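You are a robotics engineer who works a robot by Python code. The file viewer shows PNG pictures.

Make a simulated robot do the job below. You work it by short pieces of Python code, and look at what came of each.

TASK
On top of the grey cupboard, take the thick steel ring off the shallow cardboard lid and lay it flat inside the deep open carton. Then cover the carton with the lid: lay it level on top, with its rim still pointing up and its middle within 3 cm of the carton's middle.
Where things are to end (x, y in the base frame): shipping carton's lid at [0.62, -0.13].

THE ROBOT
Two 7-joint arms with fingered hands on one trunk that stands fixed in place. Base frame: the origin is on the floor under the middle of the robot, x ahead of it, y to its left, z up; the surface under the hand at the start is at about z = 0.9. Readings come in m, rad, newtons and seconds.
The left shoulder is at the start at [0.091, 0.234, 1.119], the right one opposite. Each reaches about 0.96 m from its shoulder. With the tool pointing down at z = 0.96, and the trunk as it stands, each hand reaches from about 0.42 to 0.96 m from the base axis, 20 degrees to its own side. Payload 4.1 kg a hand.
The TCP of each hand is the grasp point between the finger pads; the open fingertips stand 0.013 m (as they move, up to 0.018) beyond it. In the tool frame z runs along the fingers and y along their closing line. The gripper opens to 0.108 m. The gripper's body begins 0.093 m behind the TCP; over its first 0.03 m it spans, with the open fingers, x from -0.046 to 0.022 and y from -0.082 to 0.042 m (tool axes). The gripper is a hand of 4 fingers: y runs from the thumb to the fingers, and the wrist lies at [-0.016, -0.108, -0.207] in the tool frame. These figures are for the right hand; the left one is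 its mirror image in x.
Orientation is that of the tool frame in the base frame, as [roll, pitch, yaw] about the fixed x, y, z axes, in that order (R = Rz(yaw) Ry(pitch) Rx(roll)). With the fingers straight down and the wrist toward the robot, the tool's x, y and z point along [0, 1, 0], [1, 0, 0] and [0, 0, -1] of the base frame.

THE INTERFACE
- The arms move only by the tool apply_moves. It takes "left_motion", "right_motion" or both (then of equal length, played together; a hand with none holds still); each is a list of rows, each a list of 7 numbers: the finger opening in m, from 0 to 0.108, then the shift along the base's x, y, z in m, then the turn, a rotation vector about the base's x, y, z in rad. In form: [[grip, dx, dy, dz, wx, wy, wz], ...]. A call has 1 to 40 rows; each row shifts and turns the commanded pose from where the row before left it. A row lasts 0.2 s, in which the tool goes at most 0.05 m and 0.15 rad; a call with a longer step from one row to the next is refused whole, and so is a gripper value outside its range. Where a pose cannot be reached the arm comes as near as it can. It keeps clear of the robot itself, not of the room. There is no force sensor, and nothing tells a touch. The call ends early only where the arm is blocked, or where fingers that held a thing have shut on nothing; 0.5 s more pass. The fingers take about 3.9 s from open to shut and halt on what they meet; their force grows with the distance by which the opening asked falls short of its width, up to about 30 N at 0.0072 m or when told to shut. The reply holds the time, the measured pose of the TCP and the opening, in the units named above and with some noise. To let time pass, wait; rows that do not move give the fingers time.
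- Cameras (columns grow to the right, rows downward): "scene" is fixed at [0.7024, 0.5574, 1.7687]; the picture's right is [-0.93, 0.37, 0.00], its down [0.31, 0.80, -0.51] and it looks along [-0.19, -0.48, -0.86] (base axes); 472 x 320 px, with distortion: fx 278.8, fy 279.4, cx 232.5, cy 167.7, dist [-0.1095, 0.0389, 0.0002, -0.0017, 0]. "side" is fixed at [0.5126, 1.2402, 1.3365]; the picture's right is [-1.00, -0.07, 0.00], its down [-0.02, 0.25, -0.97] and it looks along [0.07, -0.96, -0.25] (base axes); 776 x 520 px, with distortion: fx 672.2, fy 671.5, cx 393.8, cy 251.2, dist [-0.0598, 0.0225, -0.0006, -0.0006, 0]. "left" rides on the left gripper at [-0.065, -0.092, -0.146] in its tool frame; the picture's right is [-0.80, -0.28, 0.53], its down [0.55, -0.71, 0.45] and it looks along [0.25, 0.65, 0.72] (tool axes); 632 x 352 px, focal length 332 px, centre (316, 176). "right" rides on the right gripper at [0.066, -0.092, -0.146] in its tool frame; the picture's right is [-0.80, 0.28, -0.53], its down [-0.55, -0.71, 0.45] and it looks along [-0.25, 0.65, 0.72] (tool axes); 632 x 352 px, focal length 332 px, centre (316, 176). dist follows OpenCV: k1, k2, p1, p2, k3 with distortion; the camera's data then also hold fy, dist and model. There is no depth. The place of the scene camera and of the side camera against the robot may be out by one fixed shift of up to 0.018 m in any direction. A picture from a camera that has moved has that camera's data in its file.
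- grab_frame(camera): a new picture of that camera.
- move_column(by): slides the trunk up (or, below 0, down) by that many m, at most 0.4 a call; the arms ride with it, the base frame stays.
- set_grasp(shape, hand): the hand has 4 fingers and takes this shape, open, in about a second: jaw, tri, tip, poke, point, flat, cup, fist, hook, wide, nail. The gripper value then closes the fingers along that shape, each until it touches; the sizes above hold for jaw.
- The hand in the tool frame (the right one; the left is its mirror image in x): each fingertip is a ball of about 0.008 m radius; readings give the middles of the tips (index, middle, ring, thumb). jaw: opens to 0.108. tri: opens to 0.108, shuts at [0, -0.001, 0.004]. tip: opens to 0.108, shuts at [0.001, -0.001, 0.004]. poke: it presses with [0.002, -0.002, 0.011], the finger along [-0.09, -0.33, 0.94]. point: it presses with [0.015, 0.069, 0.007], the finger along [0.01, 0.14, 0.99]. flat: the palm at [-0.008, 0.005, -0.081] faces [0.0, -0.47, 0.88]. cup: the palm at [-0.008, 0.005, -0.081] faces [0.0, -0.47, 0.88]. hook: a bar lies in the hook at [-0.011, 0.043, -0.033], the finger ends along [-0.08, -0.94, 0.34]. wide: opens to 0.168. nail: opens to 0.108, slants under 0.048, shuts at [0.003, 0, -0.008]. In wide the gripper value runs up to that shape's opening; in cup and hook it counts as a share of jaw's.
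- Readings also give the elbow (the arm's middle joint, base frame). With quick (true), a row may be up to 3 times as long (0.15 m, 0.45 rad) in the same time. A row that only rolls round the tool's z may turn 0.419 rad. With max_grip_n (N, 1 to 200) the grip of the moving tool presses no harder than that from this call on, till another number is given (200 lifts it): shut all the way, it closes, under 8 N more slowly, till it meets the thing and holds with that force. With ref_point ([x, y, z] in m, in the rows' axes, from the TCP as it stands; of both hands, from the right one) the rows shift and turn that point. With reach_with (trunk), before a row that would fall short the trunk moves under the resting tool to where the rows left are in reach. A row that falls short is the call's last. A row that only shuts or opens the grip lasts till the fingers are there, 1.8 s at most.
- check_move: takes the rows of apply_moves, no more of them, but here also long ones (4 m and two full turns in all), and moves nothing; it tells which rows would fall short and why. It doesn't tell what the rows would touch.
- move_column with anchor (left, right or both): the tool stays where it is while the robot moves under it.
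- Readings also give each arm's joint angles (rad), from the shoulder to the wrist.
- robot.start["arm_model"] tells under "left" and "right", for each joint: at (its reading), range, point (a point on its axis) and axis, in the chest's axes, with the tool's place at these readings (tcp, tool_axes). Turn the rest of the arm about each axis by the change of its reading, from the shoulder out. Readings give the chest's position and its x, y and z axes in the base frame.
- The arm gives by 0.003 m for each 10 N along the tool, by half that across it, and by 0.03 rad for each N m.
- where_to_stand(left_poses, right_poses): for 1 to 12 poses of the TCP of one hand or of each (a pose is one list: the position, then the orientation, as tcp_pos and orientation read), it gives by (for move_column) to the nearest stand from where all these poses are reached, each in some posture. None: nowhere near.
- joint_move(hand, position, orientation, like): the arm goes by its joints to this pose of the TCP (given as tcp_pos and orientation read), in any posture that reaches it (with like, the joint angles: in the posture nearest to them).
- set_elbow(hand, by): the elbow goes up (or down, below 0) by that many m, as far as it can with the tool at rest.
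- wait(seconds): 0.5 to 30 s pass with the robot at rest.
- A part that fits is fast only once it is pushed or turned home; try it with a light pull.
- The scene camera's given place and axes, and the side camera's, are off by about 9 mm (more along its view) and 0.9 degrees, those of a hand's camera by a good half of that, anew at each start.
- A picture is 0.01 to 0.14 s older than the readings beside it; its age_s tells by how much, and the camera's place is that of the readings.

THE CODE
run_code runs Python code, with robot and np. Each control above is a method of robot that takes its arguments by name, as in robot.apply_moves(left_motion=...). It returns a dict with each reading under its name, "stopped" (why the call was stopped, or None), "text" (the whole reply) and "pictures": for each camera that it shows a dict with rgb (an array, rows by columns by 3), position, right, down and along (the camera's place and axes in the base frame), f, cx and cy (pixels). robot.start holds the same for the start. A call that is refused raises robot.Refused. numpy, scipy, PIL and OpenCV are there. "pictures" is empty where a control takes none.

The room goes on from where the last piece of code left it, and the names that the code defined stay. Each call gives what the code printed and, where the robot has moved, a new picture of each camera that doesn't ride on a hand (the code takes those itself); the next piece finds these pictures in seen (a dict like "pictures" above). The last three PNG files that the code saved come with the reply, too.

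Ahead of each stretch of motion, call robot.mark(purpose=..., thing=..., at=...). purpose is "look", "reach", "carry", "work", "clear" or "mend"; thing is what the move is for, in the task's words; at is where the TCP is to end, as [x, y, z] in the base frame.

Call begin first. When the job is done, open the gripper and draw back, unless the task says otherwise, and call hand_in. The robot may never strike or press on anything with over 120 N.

Request:
begin()

```text
The code runs in /workdir/runs/start0.
clock: 0.0
left_tcp_pos: [0.5393, 0.2949, 1.181]
left_orientation: [-3.141, 0.001, 1.571]
left_opening: 0.1075
left_shape: jaw
left_fingertips: [[-0.0091, 0.0613, 0.0041], [0.0103, 0.0614, 0.0042], [0.0288, 0.0616, 0.0003], [0.0073, -0.0607, 0.0028]]
left_joint angles: [1.379, 1.372, -0.513, 1.815, -1.674, 1.78, -2.416]
left_elbow: [0.2903, 0.5508, 1.2056]
right_tcp_pos: [0.5636, -0.2052, 1.1463]
right_orientation: [-3.14, 0.0, 1.571]
right_opening: 0.1079
right_shape: jaw
right_fingertips: [[0.0088, 0.0612, 0.0041], [-0.0102, 0.0615, 0.0038], [-0.0283, 0.0618, -0.0007], [-0.0068, -0.0616, 0.0022]]
right_joint angles: [1.613, 1.258, -0.885, 1.855, -1.691, 1.641, -2.189]
right_elbow: [0.3295, -0.5075, 1.2398]
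trunk travel left (down, up): [-0.609, 0.331]
chest position: [0.0054, 0.001, 1.1021]
chest axes: [[1.0, 0.0, -0.0038], [0.0, 1.0, -0.0003], [0.0038, 0.0003, 1.0]]
at 0 s; pictures: scene, side
```

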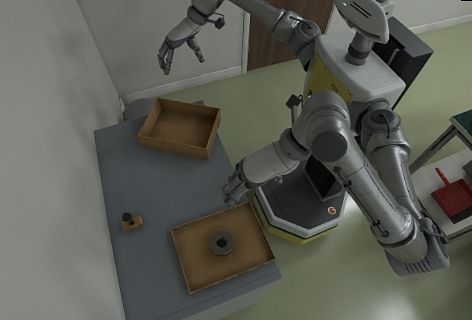

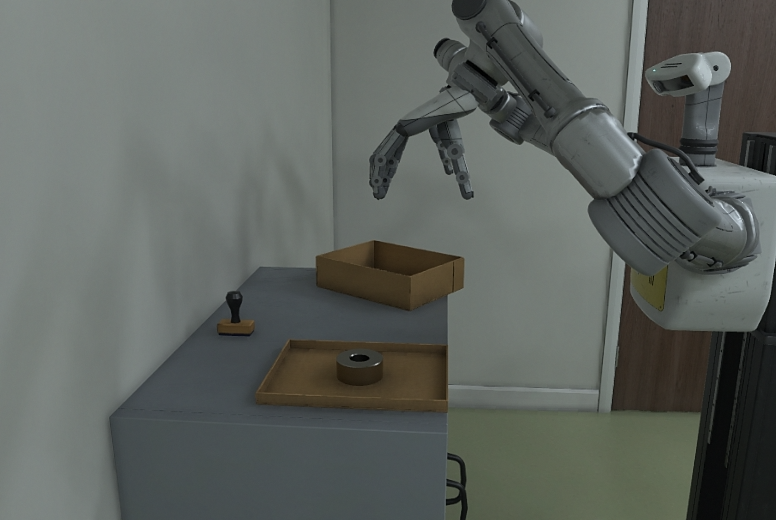

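```python
from PIL import Image
import cv2
print(robot.start.keys())
P={}
for c in ['scene','side','left','right']:
    r=robot.grab_frame(camera=c)
    P[c]=r['pictures'][c]
    print(c,{k:v for k,v in P[c].items() if k!='rgb'})
def up(img,fn,box=None,s=3):
    im=Image.fromarray(np.asarray(img,dtype=np.uint8))
    if box: im=im.crop(box)
    im=im.resize((int(im.width*s),int(im.height*s)),Image.BICUBIC); im.save(fn)
up(P['scene']['rgb'],'a.png',(80,80,320,320),5)
up(P['left']['rgb'],'b.png',None,2)
up(P['right']['rgb'],'c.png',None,2)
print(robot.start['arm_model'])
```

```text
dict_keys(['stopped', 'text', 'clock', 'left_tcp_pos', 'left_orientation', 'left_opening', 'left_shape', 'left_fingertips', 'left_joint angles', 'left_elbow', 'right_tcp_pos', 'right_orientation', 'right_opening', 'right_shape', 'right_fingertips', 'right_joint angles', 'right_elbow', 'trunk travel left (down, up)', 'chest position', 'chest axes', 'pictures', 'arm_model'])
scene {'position': array([0.7024, 0.5574, 1.7687]), 'right': array([-0.9309,  0.3653,  0.    ]), 'down': array([ 0.3131,  0.798 , -0.5149]), 'along': array([-0.1881, -0.4794, -0.8572]), 'f': 278.8, 'cx': 232.5, 'cy': 167.7, 'fy': 279.4, 'dist': array([-0.1095,  0.0389,  0.0002, -0.0017,  0.    ]), 'model': 'radial', 'age_s': 0.022}
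side {'position': array([0.5126, 1.2402, 1.3365]), 'right': array([-0.9976, -0.0699,  0.    ]), 'down': array([-0.0178,  0.2535, -0.9672]), 'along': array([ 0.0676, -0.9648, -0.2541]), 'f': 672.2, 'cx': 393.8, 'cy': 251.2, 'fy': 671.5, 'dist': array([-0.0598,  0.0225, -0.0006, -0.0006,  0.    ]), 'model': 'radial', 'age_s': 0.014}
left {'position': array([0.4467, 0.2291, 1.3291]), 'right': array([-0.2831, -0.7986, -0.531 ]), 'down': array([-0.7064,  0.5482, -0.4478]), 'along': array([ 0.6488,  0.2483, -0.7193]), 'f': 332.5, 'cx': 316.0, 'cy': 176.0, 'age_s': 0.025}
right {'position': array([ 0.4706, -0.1384,  1.2912]), 'right': array([ 0.2842, -0.7981,  0.5312]), 'down': array([-0.7076, -0.5484, -0.4455]), 'along': array([ 0.647 , -0.2492, -0.7206]), 'f': 332.5, 'cx': 316.0, 'cy': 176.0, 'age_s': 0.021}
{'left': {'at': [1.37951, 1.37131, -0.51348, 1.81567, -1.6736, 1.78006, -2.41519], 'range': [[-1.15192, 2.96706], [-0.40143, 2.56563], [-2.56563, 2.56563], [0.03491, 2.51327], [-2.86234, 2.86234], [-2.00713, 2.00713], [-3.00197, 3.00197]], 'point': [[0.0658, 0.1653, 0.0006], [0.0871, 0.2337, 0.0175], [0.1411, 0.3331, 0.0376], [0.2854, 0.5507, 0.1055], [0.3523, 0.5051, 0.1803], [0.4202, 0.3105, 0.2907], [0.4536, 0.3106, 0.247]], 'axis': [[0.0011, -0.9552, -0.2958], [0.1865, -0.2904, 0.9385], [-0.4696, -0.8655, -0.1745], [0.66, -0.2129, -0.7205], [-0.4551, 0.6497, -0.6089], [0.5269, 0.7477, 0.4041], [-0.6076, -0.0011, 0.7942]], 'slides': [False, False, False, False, False, False, False], 'tcp': [0.5299, 0.2946, 0.0845], 'tool_axes': [[-0.0009, 1.0, 0.0007], [1.0, 0.0009, 0.0073], [0.0073, 0.0007, -1.0]]}, 'right': {'at': [1.61303, 1.25768, -0.88401, 1.85511, -1.6921, 1.64009, -2.18952], 'range': [[-1.15192, 2.96706], [-0.40143, 2.56563], [-2.56563, 2.56563], [0.03491, 2.51327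], [-2.86234, 2.86234], [-2.00713, 2.00713], [-3.00197, 3.00197]], 'point': [[0.0658, -0.166, 0.0005], [0.0875, -0.2329, 0.0222], [0.1534, -0.3218, 0.0529], [0.3262, -0.5098, 0.1402], [0.3931, -0.442, 0.1957], [0.4447, -0.2218, 0.2548], [0.478, -0.2217, 0.2111]], 'axis': [[-0.0011, -0.9554, 0.2952], [0.0459, -0.2949, -0.9544], [0.5738, -0.7743, 0.2669], [-0.5539, -0.1269, 0.8228], [0.418, 0.8123, 0.4067], [-0.6478, 0.5804, -0.4935], [0.6065, 0.0007, -0.7951]], 'slides': [False, False, False, False, False, False, False], 'tcp': [0.5541, -0.2054, 0.0485], 'tool_axes': [[0.0, 1.0, 0.0009], [1.0, 0.0, 0.0058], [0.0058, 0.0009, -1.0]]}}
at 0 s; pictures: a.png, b.png, c.png
```

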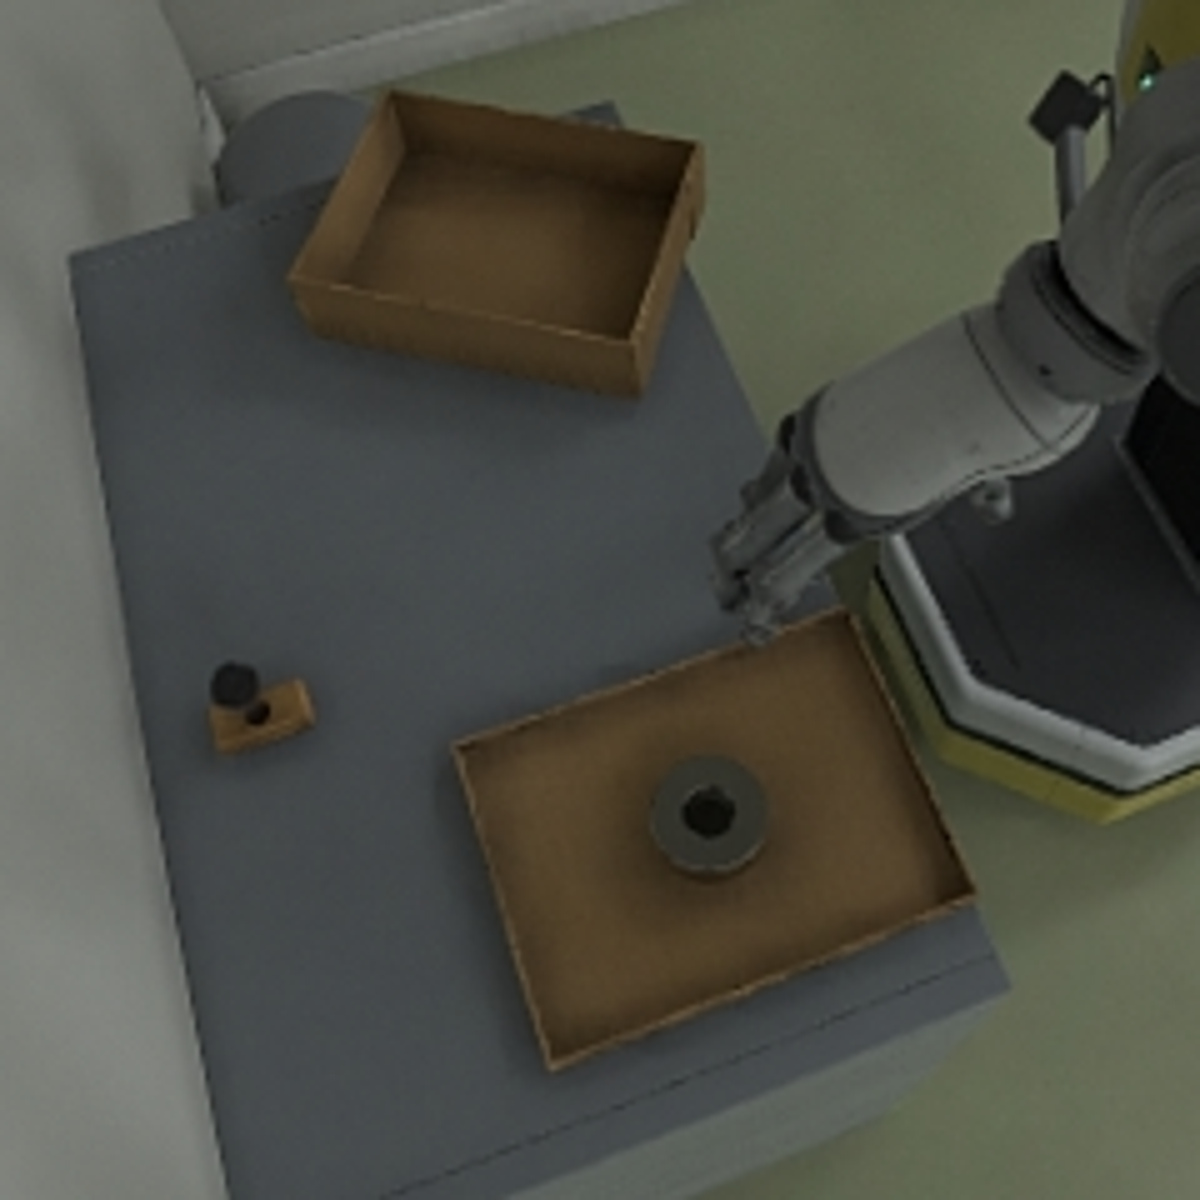

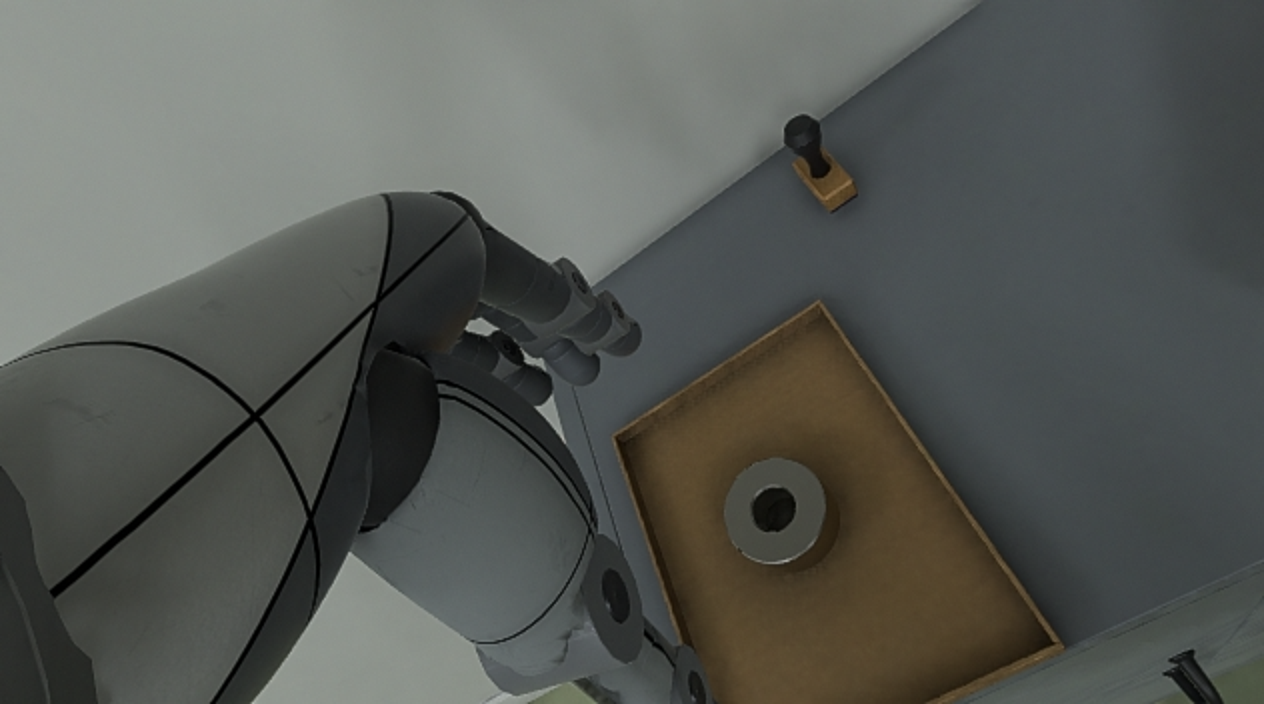

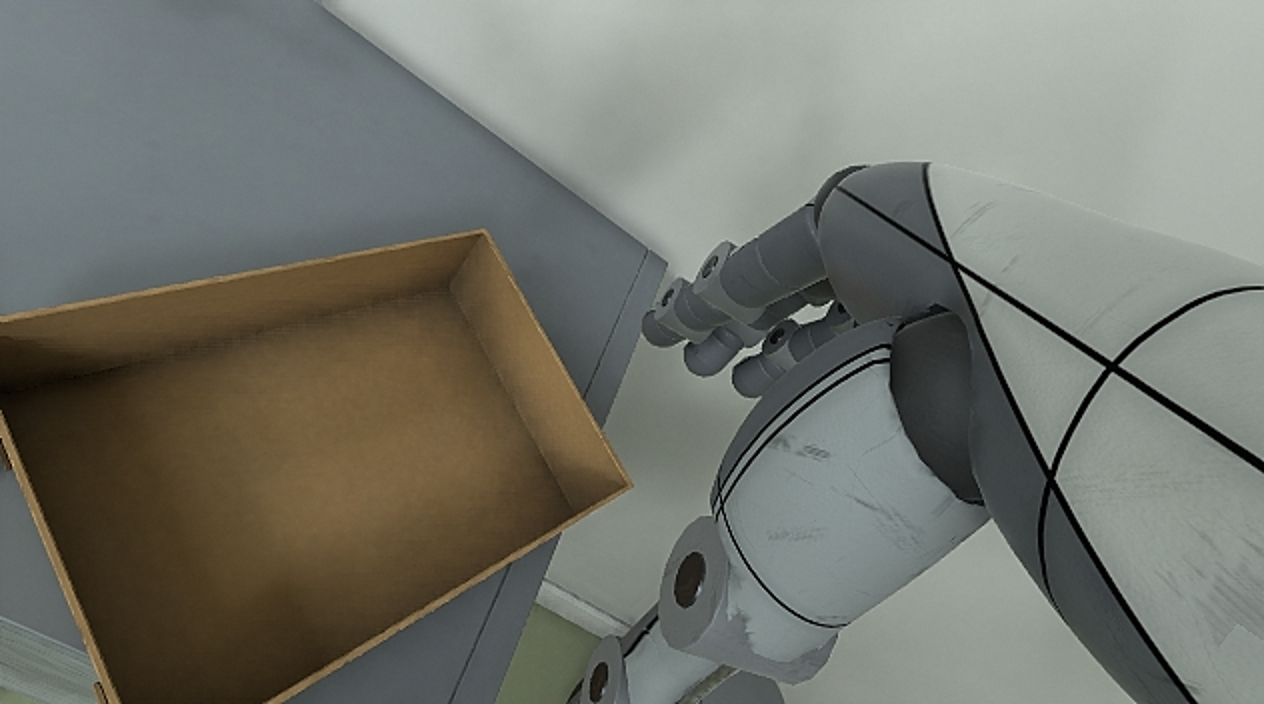

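```python
def upg(img,fn,box,s,gain=1.6):
    im=np.clip(np.asarray(img,float)*gain,0,255).astype(np.uint8)
    up(im,fn,box,s)
upg(P['side']['rgb'],'a.png',(300,225,480,325),7)
upg(P['side']['rgb'],'b.png',(240,320,470,430),6)
upg(P['scene']['rgb'],'c.png',(125,85,235,170),10)
```

```text
at 0 s; pictures: a.png, b.png, c.png
```

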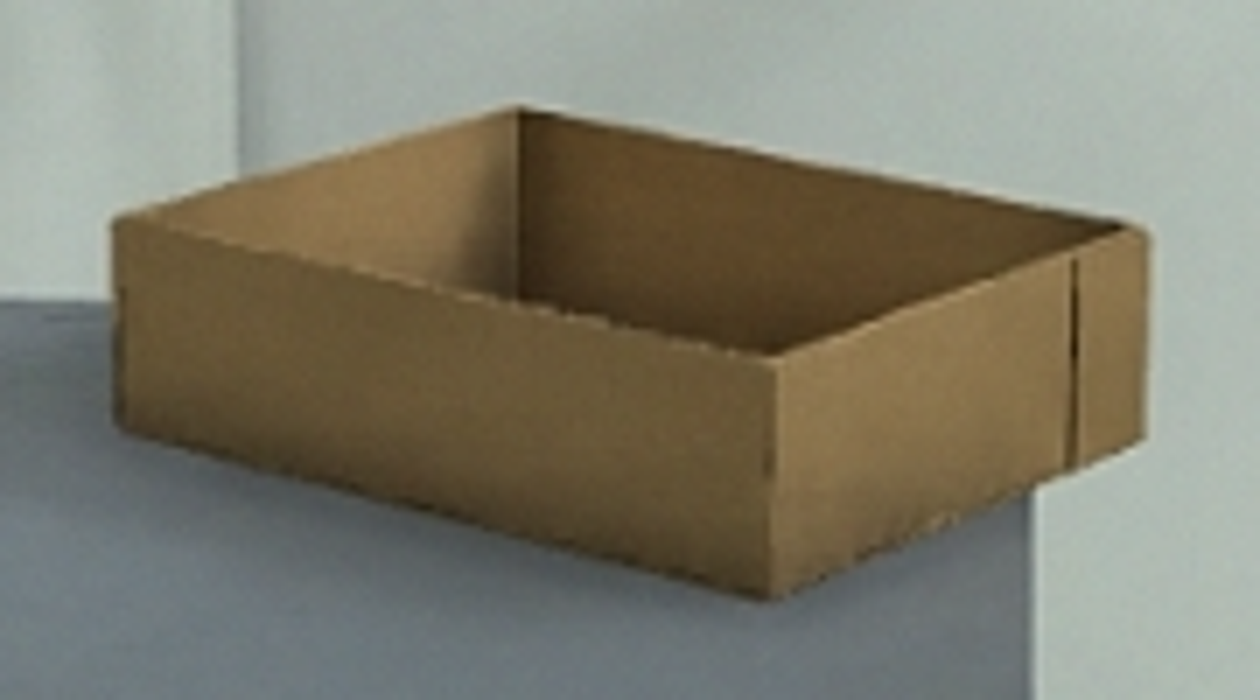

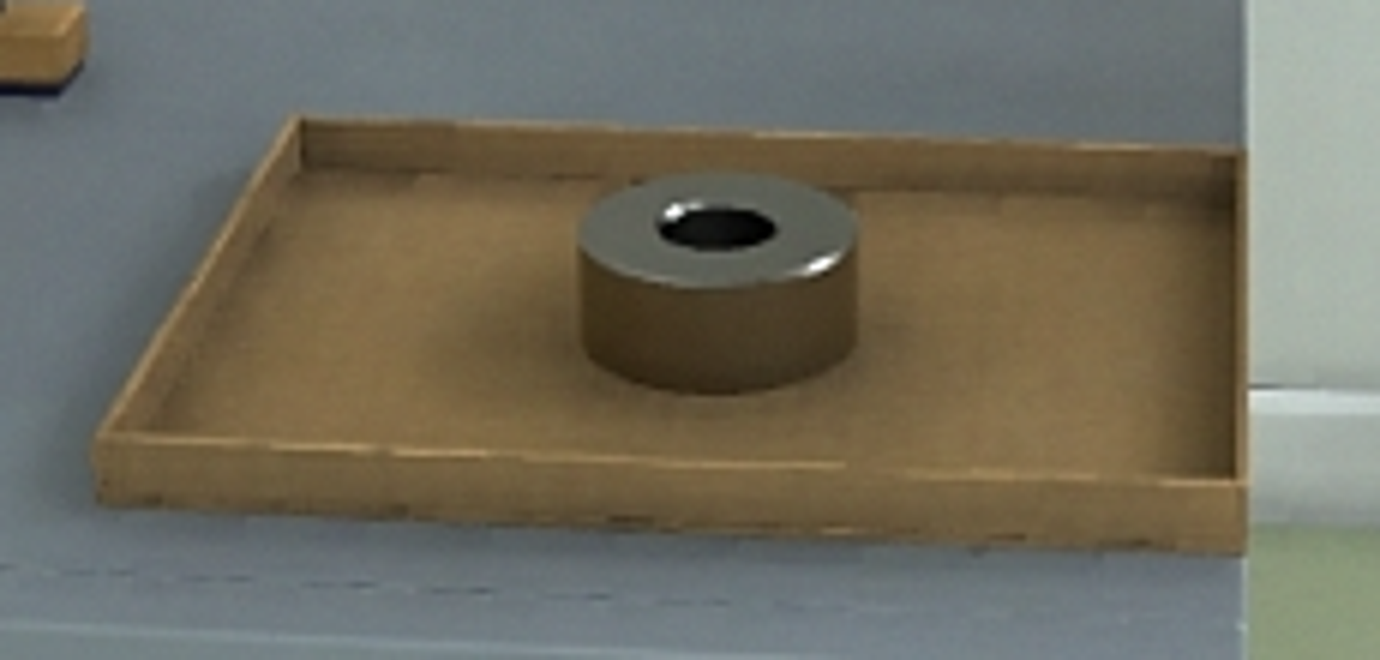

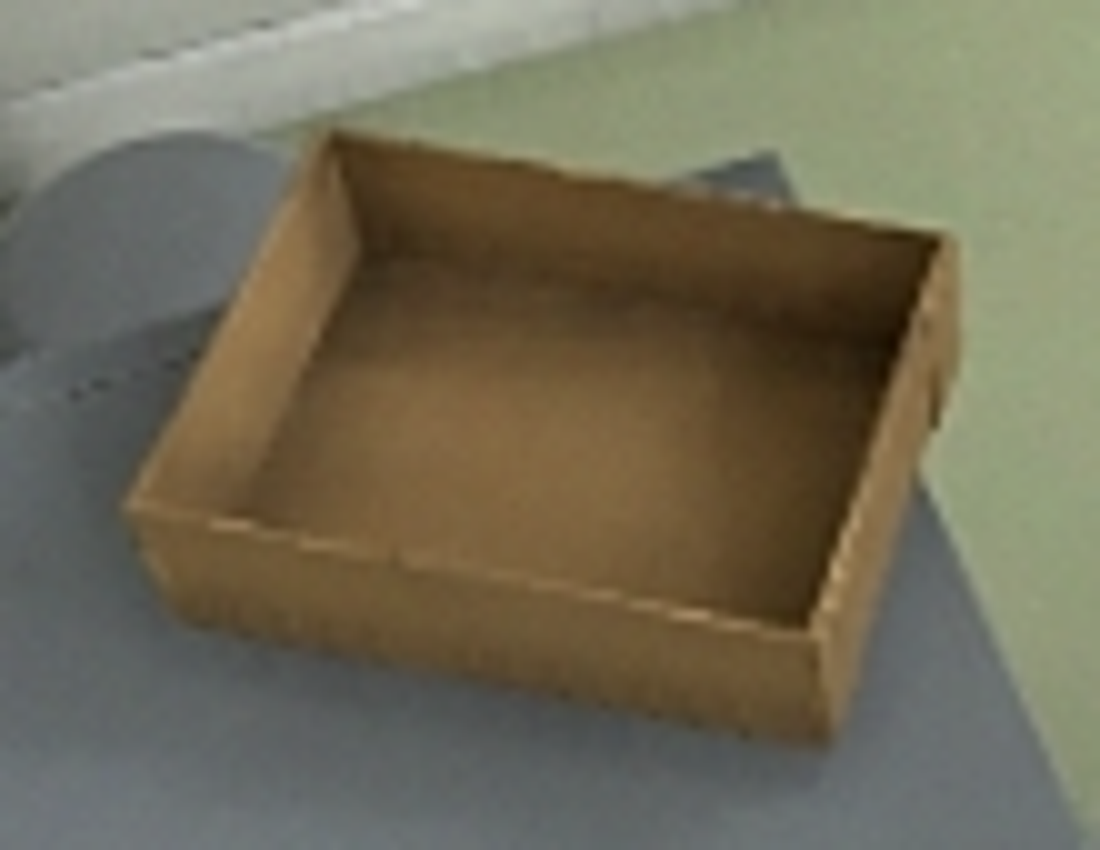

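```python
from scipy.spatial.transform import Rotation as Rot
from scipy.optimize import least_squares
def ray(c,u,v):
    fy=c.get('fy',c['f'])
    if 'dist' in c:
        K=np.array([[c['f'],0,c['cx']],[0,fy,c['cy']],[0,0,1]])
        x,y=cv2.undistortPoints(np.array([[[u,v]]],float),K,np.array(c['dist'],float))[0,0]
    else: x,y=(u-c['cx'])/c['f'],(v-c['cy'])/fy
    d=np.array(c['along'])+x*np.array(c['right'])+y*np.array(c['down'])
    return np.array(c['position']),d/np.linalg.norm(d)
def proj(c,p):
    q=np.asarray(p)-c['position']; z=q@c['along']; x=(q@c['right'])/z; y=(q@c['down'])/z
    if 'dist' in c:
        k1,k2,p1,p2,k3=c['dist']; r2=x*x+y*y; s=1+k1*r2+k2*r2*r2+k3*r2**3
        x,y=x*s+2*p1*x*y+p2*(r2+2*x*x), y*s+p1*(r2+2*y*y)+2*p2*x*y
    return np.array([c['cx']+c['f']*x,c['cy']+c.get('fy',c['f'])*y]).T
def tri(rays):
    A=np.zeros((3,3));b=np.zeros(3)
    for o,d in rays:
        M=np.eye(3)-np.outer(d,d);A+=M;b+=M@o
    p=np.linalg.solve(A,b)
    return p,[round(float(np.linalg.norm(np.cross(p-o,d))),4) for o,d in rays]
def onz(c,u,v,z):
    o,d=ray(c,u,v); return o+d*(z-o[2])/d[2]
np.set_printoptions(precision=4,suppress=True)
sc1=lambda X,Y:(125+X/10-.5,85+Y/10-.5)
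sc0=lambda X,Y:(80+X/5-.5,80+Y/5-.5)
sa=lambda X,Y:(300+X/7-.5,225+Y/7-.5)
sb=lambda X,Y:(240+X/6-.5,320+Y/6-.5)
h2=lambda X,Y:(X/2-.5,Y/2-.5)
obs={
'C_xmax':{'scene':sc1(125,505),'side':sa(112,220),'right':h2(485,230)},
'C_ymin':{'scene':sc1(327,127),'side':sa(518,104),'right':h2(633,486)},
'C_xmin':{'scene':sc1(953,233),'side':sa(1148,228)},
'C_ymax':{'scene':sc1(820,637),'side':sa(775,360)},
'Cb_ymax':{'scene':sc1(830,748),'side':sa(772,603)},
'Cb_xmax':{'scene':sc1(180,622),'side':sa(117,428)},
'L_fr':{'scene':sc0(452,746),'side':sb(295,118),'left':h2(820,299)},
'L_fl':{'scene':sc0(552,1070),'side':sb(94,437),'left':h2(612,437)},
'L_nr':{'scene':sc0(848,608),'side':sb(1245,148),'left':h2(1064,648)},
'L_nl':{'scene':sc0(977,894),'side':sb(1247,484)},
'ring':{'scene':sc0(709,812),'side':sb(718,229),'left':h2(774,510)},
'T_nl':{'scene':sc0(1012,988),'side':(447,421)},
'T_fr':{'scene':sc0(68,257),'side':(259,267),'right':h2(668,263)},
}
for k,o in obs.items():
    print(k,*tri([ray(P[c],*uv) for c,uv in o.items()]))
    if len(o)==3: print('     fixed only',*tri([ray(P[c],*o[c]) for c in ['scene','side']]))
```

```text
C_xmax [ 0.7862 -0.1338  0.9657] [0.0179, 0.0103, 0.0102]
     fixed only [ 0.793  -0.1644  0.9515] [0.0099, 0.0099]
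C_ymin [ 0.6774 -0.2926  0.9654] [0.0157, 0.0105, 0.0091]
     fixed only [ 0.6795 -0.3291  0.9503] [0.0079, 0.0079]
C_xmin [ 0.4643 -0.1756  0.9517] [0.0047, 0.0047]
C_ymax [ 0.5743 -0.0067  0.9574] [0.0065, 0.0065]
Cb_ymax [ 0.5756 -0.0068  0.8859] [0.0073, 0.0073]
Cb_xmax [ 0.7918 -0.1566  0.8857] [0.0098, 0.0098]
L_fr [0.7697 0.2156 0.9089] [0.0139, 0.0104, 0.0061]
     fixed only [0.7721 0.2129 0.91  ] [0.0118, 0.0118]
L_fl [0.7687 0.4204 0.9112] [0.014, 0.0095, 0.0072]
     fixed only [0.7705 0.4235 0.918 ] [0.011, 0.011]
L_nr [0.5013 0.2191 0.9101] [0.0083, 0.0046, 0.0044]
     fixed only [0.5034 0.218  0.9103] [0.0063, 0.0063]
L_nl [0.5049 0.4229 0.9147] [0.0069, 0.0069]
ring [0.6349 0.3182 0.9244] [0.0109, 0.0067, 0.0057]
     fixed only [0.6375 0.3182 0.9266] [0.0085, 0.0085]
T_nl [0.5074 0.4805 0.9149] [0.0088, 0.0088]
T_fr [ 0.958  -0.2859  0.8934] [0.0202, 0.0135, 0.0113]
     fixed only [ 0.9686 -0.3212  0.8785] [0.0132, 0.0132]
at 0 s; pictures: none, as the robot has not moved
```

```python
from PIL import ImageDraw
S=robot.start
def Rof(o): return Rot.from_euler('xyz',o).as_matrix()
def tips(r,h): return np.array(r[h+'_tcp_pos'])+np.array(r[h+'_fingertips'])@Rof(r[h+'_orientation']).T
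def ov(c,pts,fn,box,s,gain=1.6,lines=None,ret=False):
    im=Image.fromarray(np.clip(np.asarray(c['rgb'],float)*gain,0,255).astype(np.uint8))
    if box is None: box=(0,0,im.width,im.height)
    im=im.crop(box); im=im.resize((int(im.width*s),int(im.height*s)),Image.BICUBIC)
    d=ImageDraw.Draw(im)
    f=lambda p:tuple((proj(c,p)+.5-np.array(box[:2]))*s)
    for p in pts:
        x,y=f(p); d.ellipse((x-3,y-3,x+3,y+3),outline=(255,0,0))
    for L in (lines or []):
        d.line([f(p) for p in L],fill=(0,255,255))
    if ret: return im
    im.save(fn)
tl,tr=tips(S,'left'),tips(S,'right')
ov(P['side'],list(tl)+list(tr),'a.png',(355,130,495,215),9)
i1=ov(P['scene'],list(tl)+list(tr),'',(145,20,220,90),9,ret=True)
i2=ov(P['scene'],list(tl)+list(tr),'',(210,150,290,220),9,ret=True)
im=Image.new('RGB',(i1.width+i2.width,i1.height));im.paste(i1,(0,0));im.paste(i2,(i1.width,0));im.save('b.png')
i1=ov(P['left'],list(tl),'',(230,115,340,215),6,ret=True)
i2=ov(P['right'],list(tr),'',(305,110,415,210),6,ret=True)
im=Image.new('RGB',(i1.width+i2.width,i1.height));im.paste(i1,(0,0));im.paste(i2,(i1.width,0));im.save('c.png')
```

```text
at 0 s; pictures: a.png, b.png, c.png
```

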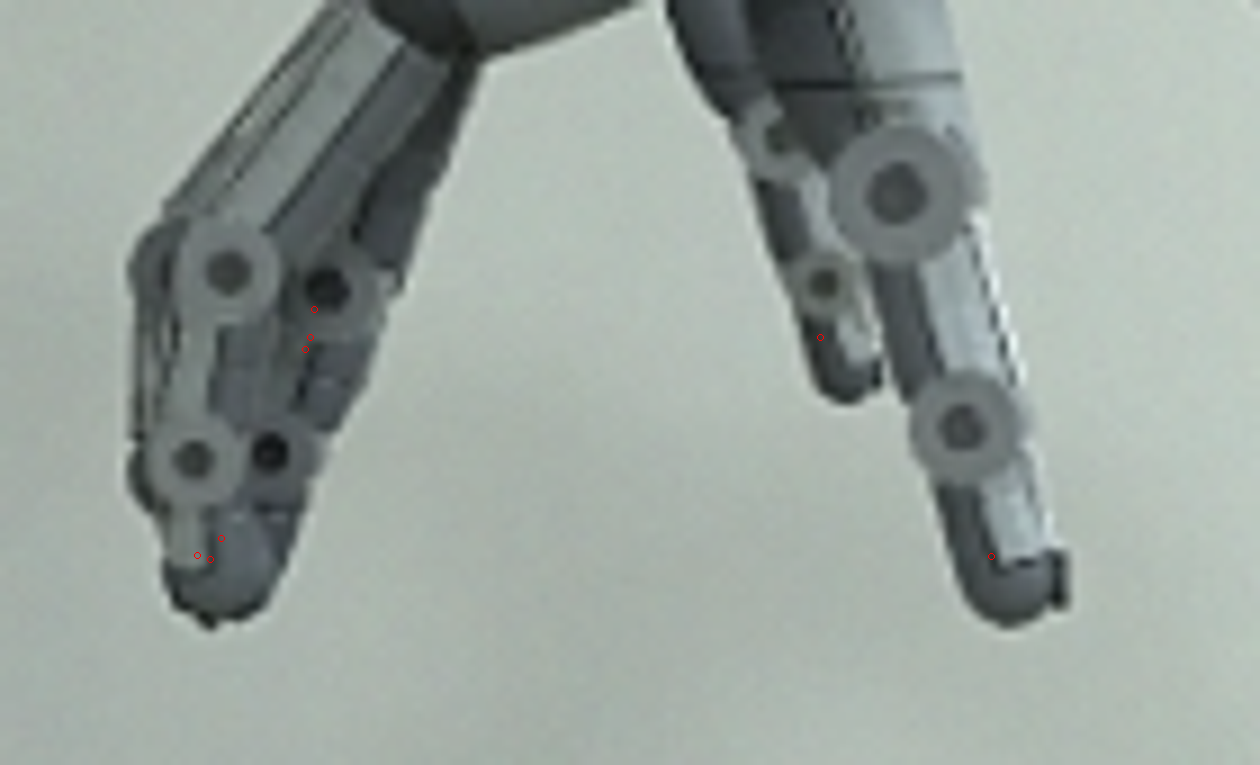

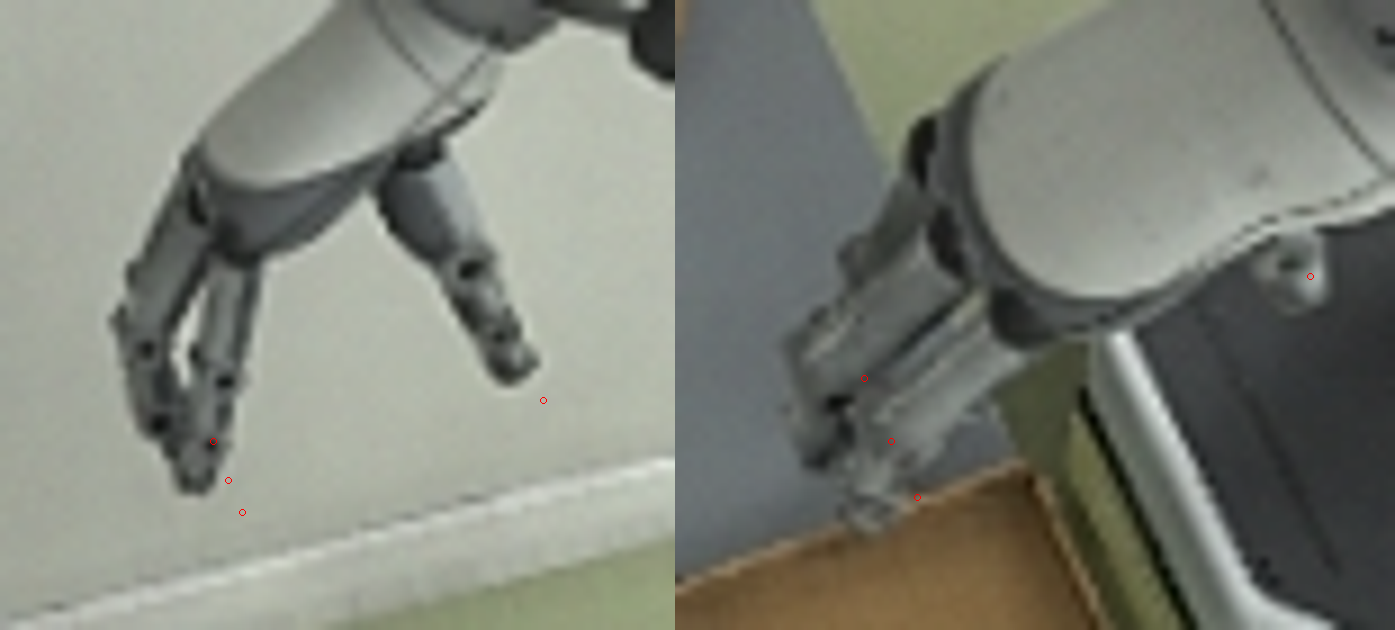

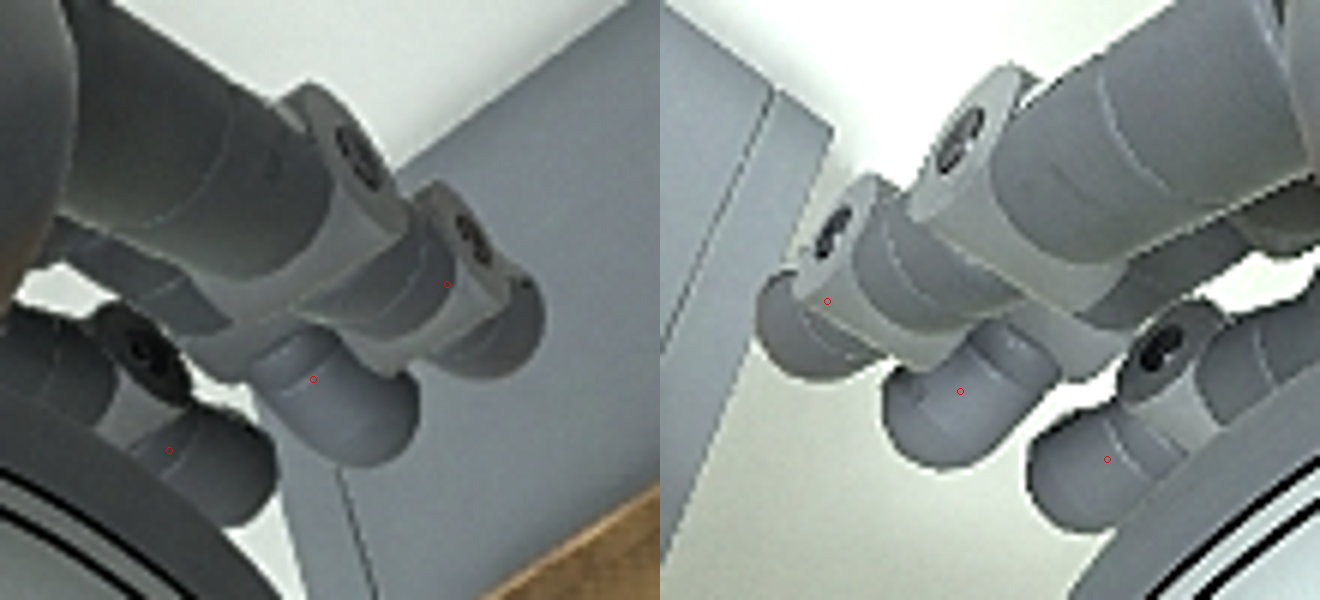

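```python
def corr(c,d):
    c2=dict(c); R=Rot.from_rotvec(d[3:6]).as_matrix()
    c2['position']=np.array(c['position'])+d[:3]
    for k in ['right','down','along']: c2[k]=R@np.array(c[k])
    return c2
cr=lambda box,s:(lambda X,Y:(box[0]+X/s-.5,box[1]+Y/s-.5))
f1=cr((355,130),9);f2=cr((145,20),9);f3=cr((210,150),9)
fobs=[('side',tl[3],f1(1005,578)),('side',tr[3],f1(845,370)),('side',tl[1],f1(222,578)),
      ('scene',tr[3],f2(510,360)),('scene',tr[0],f2(195,470)),('scene',tl[3],f3(1297-675,285)),('scene',tl[2],f3(872-675,505))]
def rect(cx,cy,yaw,L,W,z):
    e1=np.array([np.cos(yaw),np.sin(yaw),0]);e2=np.array([-np.sin(yaw),np.cos(yaw),0]);c=np.array([cx,cy,z])
    return [c+a*L/2*e1+b*W/2*e2 for a,b in [(1,1),(1,-1),(-1,-1),(-1,1)]]
def model(m):
    zt=m[0]; C=rect(*m[1:6],zt+m[6]); Cb=rect(*m[1:6],zt); L=rect(*m[7:12],zt+m[12]);Lb=rect(*m[7:12],zt)
    Ci=rect(*m[1:4],m[4]-.006,m[5]-.006,zt+.003)
    return {'C_xmax':C[0],'C_ymin':C[1],'C_xmin':C[2],'C_ymax':C[3],'Cb_xmax':Cb[0],'Cb_ymax':Cb[3],'Cb_xmin':Cb[2],'Ci_xmax':Ci[0],
      'L_fl':L[0],'L_fr':L[1],'L_nr':L[2],'L_nl':L[3],'Lb_fl':Lb[0],'Lb_nl':Lb[3],'ring':m[13:16],'T_fr':np.array([m[16],m[17],zt]),'stamp':m[18:21]}
obs2={k:v for k,v in obs.items() if k!='T_nl'}
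obs2['Cb_xmin']={'side':sa(1146,437)}
obs2['Lb_fl']={'side':sb(98,502)};obs2['Lb_nl']={'side':sb(1246,555)}
obs2['Ci_xmax']={'right':h2(449,289)}
obs2['stamp']={'scene':sc0(234,684),'left':h2(802,134),'side':(234,298)}
cams=['scene','side','left','right']
def res(x):
    m=x[:21]; sh=x[21:24]; D={c:x[24+6*i:30+6*i] for i,c in enumerate(cams)}
    CC={c:corr(P[c],D[c]+(np.r_[sh,0,0,0] if c in cams[:2] else 0)) for c in cams}
    M=model(m); r=[]
    for k,o in obs2.items():
        for c,uv in o.items(): r+=list((proj(CC[c],M[k])-uv)/0.5)
    for c,p,uv in fobs: r+=list((proj(CC[c],p)-uv)/1.2)
    r+=list(sh/0.009)
    for c in cams:
        s=1 if c in cams[:2] else .55
        r+=list(D[c][:3]/(.006*s))+list(D[c][3:]/(.011*s))
    return np.array(r)
x0=np.r_[.9,.62,-.13,-.6,.26,.2,.07,.635,.32,0,.27,.21,.016,.635,.318,.93,.96,-.28,.88,.13,.96,np.zeros(27)]
sol=least_squares(res,x0,x_scale=0.01); x=sol.x
sd=np.sqrt(np.diag(np.linalg.inv(sol.jac.T@sol.jac)))
for n,v,s in zip('zt Cx Cy Cyaw CL CW CH Lx Ly Lyaw LL LW Lh rx ry rz tx ty sx sy sz'.split(),x,sd): print(n,round(v,4),round(s,4))
print(x[21:24]);print(x[24:].reshape(4,6));print(sol.cost,np.round(sol.fun,1))
CC={c:corr(P[c],x[24+6*i:30+6*i]+(np.r_[x[21:24],0,0,0] if i<2 else 0)) for i,c in enumerate(cams)}
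m=x[:21]
for X in (578,860): print(onz(CC['side'],*sb(X,232),m[15]))
for X,Y in ((724,511),(826,511),(775,458),(775,564),(751,510),(796,510)): print(np.linalg.norm(onz(CC['left'],*h2(X,Y),m[15])-m[13:16]))
```

```text
zt 0.9023 0.002
Cx 0.6223 0.0015
Cy -0.133 0.0028
Cyaw -0.5908 0.0044
CL 0.2504 0.0016
CW 0.1887 0.0013
CH 0.0688 0.0007
Lx 0.6297 0.0012
Ly 0.3214 0.002
Lyaw -0.0019 0.0034
LL 0.2608 0.0015
LW 0.1976 0.0013
Lh 0.0167 0.0006
rx 0.6296 0.0013
ry 0.3206 0.002
rz 0.9327 0.002
tx 0.9457 0.0031
ty -0.2717 0.004
sx 0.8681 0.0022
sy 0.1616 0.0023
sz 0.9672 0.002
[-0.005  -0.0047 -0.0147]
[[-0.0037 -0.0061 -0.0145  0.0019  0.0132  0.0028]
 [ 0.0015  0.004   0.008  -0.0095  0.0017  0.0066]
 [ 0.0013  0.      0.0026  0.0059 -0.0034  0.0016]
 [-0.0011 -0.0003  0.003   0.0034 -0.0069  0.0014]]
26.911432664604565 [ 0.5  0.4  0.6 -1.   0.   0.2 -1.1  0.  -1.2  0.6  0.   0.8  0.   0.1
  0.5 -1.  -0.5  0.3 -0.   0.5  0.1  0.3  0.2 -0.4 -0.4 -0.   0.9  1.5
  0.8 -0.5 -0.7 -0.2 -0.2  1.3 -1.2 -1.3  0.   0.4 -0.7 -0.1 -0.1 -0.5
  0.9  0.1  0.4 -0.3  0.6  0.8 -0.3 -0.2  0.1  0.2  0.5  0.2 -0.2 -0.4
  0.1 -0.8  0.2 -1.2 -0.3 -0.6 -0.7  1.5 -0.   0.9 -0.5 -1.2  0.3 -0.8
  1.2  0.9  0.4 -0.4 -0.5 -0.2  0.1 -0.4 -0.1 -0.1  0.2 -0.3 -0.1  0.4
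 -0.   0.4 -0.6 -0.5  0.3  0.3 -0.6 -0.5 -1.6 -0.6 -1.  -2.4  0.2  1.2
  0.3  0.2  0.7  1.3 -0.9  0.2  0.6  0.4  0.   0.8  1.  -0.6  0.3 -0.3
 -0.1  0.9  0.6 -1.1  0.2]
[0.6642 0.3251 0.9327]
[0.5949 0.3192 0.9327]
0.03532556713628719
0.03391985571853975
0.03479783368528839
0.03407233830391271
0.01583459185378542
0.014763692931624014
at 0 s; pictures: none, as the robot has not moved
```

```python
from scipy.interpolate import PchipInterpolator, CubicSpline
R0=np.array([[0,1,0],[1,0,0],[0,0,-1.]])
D=np.deg2rad
# state: x,y,z,psi,grip
cur={'left':np.r_[S['left_tcp_pos'],0,.108],'right':np.r_[S['right_tcp_pos'],0,.108]}
def ss(t): t=np.clip(t,0,1); return t*t*(3-2*t)
def torows(a,traj):
    rows=[];p=np.array(a,float)
    for q in traj:
        rows.append([float(q[4]),*map(float,q[:3]-p[:3]),0.,0.,float(q[3]-p[3])]);p=np.array(q)
    return rows
def line(a,b,n): 
    a=np.array(a,float);b=np.array(b,float)
    return [a+(b-a)*ss((i+1)/n) for i in range(n)]
def pose(q): return [*map(float,q[:3]),np.pi,0,float(np.pi/2+q[3])]
def show(r):
    print('stopped',r['stopped'],'t',r['clock'])
    for h in ['left','right']:
        print(h,r[h+'_tcp_pos'],r[h+'_orientation'],r[h+'_opening'],'cmd',cur[h],'elbow',r[h+'_elbow'],r[h+'_joint angles'])
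        print('   tips',r[h+'_fingertips'])
    print('chest',r['chest position'])
def lidhands(cx,cy,yaw,z,g,w=.0973):
    e2=np.array([-np.sin(yaw),np.cos(yaw)])
    return np.r_[np.array([cx,cy])+w*e2,z,yaw-np.pi/2,g],np.r_[np.array([cx,cy])-w*e2,z,yaw+np.pi/2,g]
Lw=np.array([.63,.49,1.03,D(-90),.04])
a=lidhands(.63,.321,0,.92,.03);b=lidhands(.63,.321,0,1.03,0);c=lidhands(.622,-.133,-.59,1.03,0);d=lidhands(.622,-.133,-.59,.99,0)
LT=[Lw]*6+[Lw,a[0],b[0],c[0],d[0]]
RT=[np.array(q) for q in [[.63,.32,1.0,D(50),.1],[.63,.32,.929,D(50),.1],[.63,.32,1.04,D(50),.1],[.622,-.133,1.04,D(50),.1],[.622,-.133,.93,D(50),.1],[.622,-.133,1.04,D(50),.1]]]+[b[1],a[1],b[1],c[1],d[1]]
print(robot.check_move(left_motion=torows(cur['left'],LT),right_motion=torows(cur['right'],RT))['text'])
print(robot.where_to_stand(left_poses=[pose(q) for q in LT],right_poses=[pose(q) for q in RT])['text'])
```

```text
left hand would fall short: row 1, 2, 3, 4, 5, 6, 7, 8, 9, 10, 11 (row 1: joint 7 at its end (1 is at the shoulder); short by 0.194 m and 1.152 rad; another posture of the arm reaches the last pose; with reach_with the robot looks for a place from which the rows are in reach)
right hand would fall short: row 4, 5, 6, 7, 8, 9, 10, 11 (row 4: joint 7 at its end (1 is at the shoulder); short by 0.08 m and 0.0 rad; another posture of the arm reaches the last pose; with reach_with the robot looks for a place from which the rows are in reach)
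left fingertips at the last pose, as now bent (base frame): [[0.633, -0.098, 0.988], [0.649, -0.108, 0.988], [0.663, -0.119, 0.992], [0.714, -0.005, 0.99]]
right fingertips at the last pose, as now bent (base frame): [[0.592, -0.158, 0.986], [0.609, -0.168, 0.986], [0.624, -0.178, 0.99], [0.538, -0.268, 0.988]]
by: 0.1
at 0 s; pictures: scene, side
```

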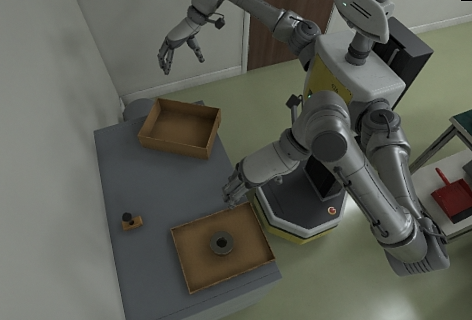

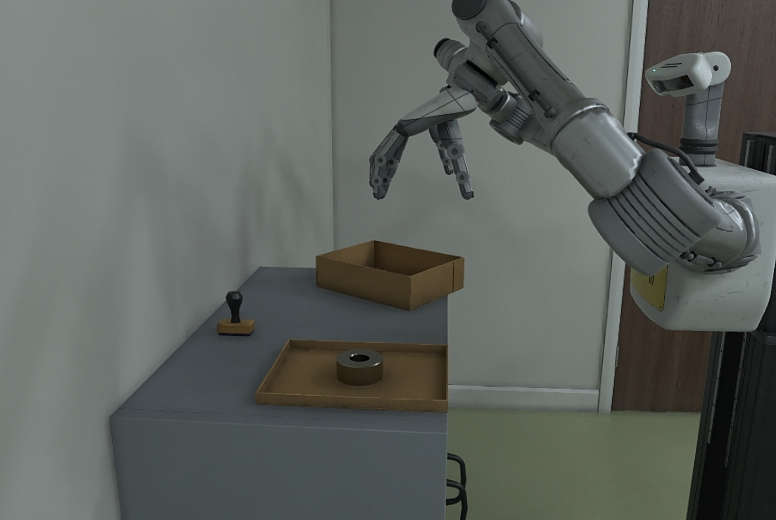

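```python
AM=S['arm_model']
def rodr(a,t):
    K=np.array([[0,-a[2],a[1]],[a[2],0,-a[0]],[-a[1],a[0],0]]);return np.eye(3)+np.sin(t)*K+(1-np.cos(t))*K@K
chp=np.array(S['chest position']);chR=np.array(S['chest axes']).T
AMn={h:{k:np.array(v,float) for k,v in AM[h].items()} for h in AM}
def fk(h,q,dz=0,full=False):
    A=AMn[h];R=chR.copy();t=chp+[0,0,dz];pts=[];axs=[]
    for i in range(7):
        a=A['axis'][i]/np.linalg.norm(A['axis'][i]);p=A['point'][i]
        pts.append(R@p+t);axs.append(R@a)
        Ri=rodr(a,q[i]-A['at'][i]); t=t+R@(p-Ri@p); R=R@Ri
    p=R@A['tcp']+t; Rt=R@A['tool_axes'].T
    if full: return p,Rt,np.array(pts),np.array(axs)
    return p,Rt
print(fk('left',S['left_joint angles'],full=True)[:3])
def ik(h,p,R,q0,dz=0,it=80,cen=0.05):
    q=np.array(q0,float);rg=AMn[h]['range'];mid=rg.mean(1);hw=(rg[:,1]-rg[:,0])/2
    for k in range(it):
        pp,RR,pts,axs=fk(h,q,dz,True)
        e=np.r_[p-pp,.3*Rot.from_matrix(R@RR.T).as_rotvec()]
        J=np.vstack([np.cross(axs,pp-pts).T,.3*axs.T])
        Ji=J.T@np.linalg.inv(J@J.T+1e-4*np.eye(6))
        g=-((q-mid)/hw)**7*(cen if k<it-10 else 0)
        dq=Ji@e+(np.eye(7)-Ji@J)@g
        dq*=min(1,.3/max(1e-9,abs(dq).max()))
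        q=np.clip(q+dq,rg[:,0]+.03,rg[:,1]-.03)
    return q,np.linalg.norm(e),pts[3]
Rpsi=lambda ps:Rot.from_rotvec([0,0,ps]).as_matrix()@R0
for h,T in (('left',LT[6:]),('right',RT)):
    q=np.array(S[h+'_joint angles']); qf=q.copy();qf[4]+=np.pi;qf[5]*=-1;qf[6]+=np.pi
    for w in T:
        q,e,el=ik(h,w[:3],Rpsi(w[3]),q,cen=.2); qf,ef,elf=ik(h,w[:3],Rpsi(w[3]),qf,cen=.2)
        print(h,w[:4].round(2),q.round(2),round(e,3),el.round(2),'| flip',qf.round(2),round(ef,3),elf.round(2))
```

```text
(array([0.5358, 0.2961, 1.1846]), array([[-0.0017,  1.    ,  0.0038],
       [ 1.    ,  0.0017,  0.0005],
       [ 0.0005,  0.0038, -1.    ]]), array([[0.0712, 0.1663, 1.1024],
       [0.0926, 0.2347, 1.1192],
       [0.1466, 0.3342, 1.1391],
       [0.291 , 0.5519, 1.2063],
       [0.3582, 0.5064, 1.2809],
       [0.4268, 0.312 , 1.3912],
       [0.46  , 0.3121, 1.3474]]))
left [ 0.63  0.49  1.03 -1.57] [ 1.51  0.89 -0.76  0.06 -1.51  1.95 -2.97] 0.641 [0.42 0.42 1.18] | flip [ 1.36  1.33 -0.99  1.1   2.25 -1.74 -1.33] 0.0 [0.31 0.54 1.18]
left [ 0.63  0.42  0.92 -1.57] [ 1.11  0.91 -0.49  0.56 -1.5   1.83 -2.97] 0.569 [0.39 0.47 1.06] | flip [ 1.06  1.28 -0.82  1.4   2.13 -1.51 -1.21] 0.0 [0.3  0.56 1.11]
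left [ 0.63  0.42  1.03 -1.57] [ 1.29  0.96 -0.52  0.52 -1.48  1.95 -2.97] 0.543 [0.4  0.47 1.12] | flip [ 1.29  1.32 -0.88  1.33  2.22 -1.64 -1.14] 0.0 [0.31 0.55 1.17]
left [ 0.68 -0.05  1.03 -2.16] [ 1.81  0.02 -0.84  0.06 -1.35  1.79 -2.97] 0.563 [0.44 0.08 1.19] | flip [ 1.66  0.39 -0.99  0.92  2.1  -1.65 -1.17] 0.0 [0.47 0.22 1.18]
left [ 0.68 -0.05  0.99 -2.16] [ 1.71  0.03 -1.45  0.06 -0.8   1.75 -2.97] 0.584 [0.45 0.09 1.14] | flip [ 1.6   0.39 -1.    0.97  2.07 -1.6  -1.18] 0.0 [0.48 0.23 1.15]
right [0.63 0.32 1.   0.87] [ 1.83  0.03 -1.28  0.72 -1.54  1.01 -2.93] 0.0 [ 0.44 -0.08  1.19] | flip [ 1.79  0.07 -1.28  1.18  1.31 -1.05  0.7 ] 0.0 [ 0.45 -0.09  1.18]
right [0.63 0.32 0.93 0.87] [ 1.76  0.02 -1.39  0.75 -1.55  0.89 -2.89] 0.0 [ 0.44 -0.08  1.16] | flip [ 1.71  0.05 -1.38  1.2   1.24 -0.95  0.77] 0.0 [ 0.45 -0.09  1.14]
right [0.63 0.32 1.04 0.87] [ 1.88  0.04 -1.25  0.67 -1.5   1.06 -2.96] 0.0 [ 0.43 -0.07  1.21] | flip [ 1.88  0.08 -1.29  1.14  1.42 -1.05  0.67] 0.0 [ 0.44 -0.09  1.21]
right [ 0.62 -0.13  1.04  0.87] [ 1.28  1.02 -0.79  1.62 -1.55  1.3  -2.97] 0.058 [ 0.39 -0.48  1.13] | flip [ 1.53  1.19 -1.18  2.04  1.6  -1.02  0.39] 0.0 [ 0.36 -0.5   1.21]
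right [ 0.62 -0.13  0.93  0.87] [ 1.24  1.07 -1.05  1.68 -1.56  1.   -2.97] 0.06 [ 0.37 -0.5   1.11] | flip [ 1.33  1.14 -1.24  2.09  1.34 -0.9   0.45] 0.0 [ 0.36 -0.5   1.14]
right [ 0.62 -0.13  1.04  0.87] [ 1.28  1.02 -0.78  1.62 -1.55  1.3  -2.97] 0.058 [ 0.39 -0.48  1.13] | flip [ 1.5   1.18 -1.14  2.04  1.59 -1.04  0.39] 0.0 [ 0.36 -0.5   1.2 ]
right [0.63 0.22 1.03 1.57] [ 1.63  0.09 -0.77  0.63 -1.54  1.38 -2.97] 0.283 [ 0.46 -0.12  1.14] | flip [ 1.68  0.25 -1.03  1.22  1.74 -1.2  -0.27] 0.0 [ 0.47 -0.17  1.17]
right [0.63 0.22 0.92 1.57] [ 1.47  0.08 -0.87  0.69 -1.55  1.24 -2.97] 0.294 [ 0.46 -0.13  1.07] | flip [ 1.51  0.22 -1.11  1.28  1.61 -1.08 -0.28] 0.0 [ 0.47 -0.18  1.1 ]
right [0.63 0.22 1.03 1.57] [ 1.63  0.09 -0.77  0.63 -1.54  1.38 -2.97] 0.283 [ 0.46 -0.12  1.14] | flip [ 1.66  0.24 -1.    1.22  1.71 -1.22 -0.27] 0.0 [ 0.47 -0.17  1.16]
right [ 0.57 -0.21  1.03  0.98] [ 0.97  1.06 -0.37  1.74 -1.54  1.51 -2.97] 0.115 [ 0.34 -0.52  1.06] | flip [ 1.23  1.37 -0.85  2.17  1.74 -1.1   0.14] 0.0 [ 0.29 -0.56  1.17]
right [ 0.57 -0.21  0.99  0.98] [ 0.91  1.08 -0.43  1.77 -1.55  1.41 -2.97] 0.122 [ 0.33 -0.53  1.04] | flip [ 1.15  1.36 -0.87  2.2   1.65 -1.05  0.15] 0.0 [ 0.29 -0.56  1.15]
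at 0 s; pictures: none, as the robot has not moved
```

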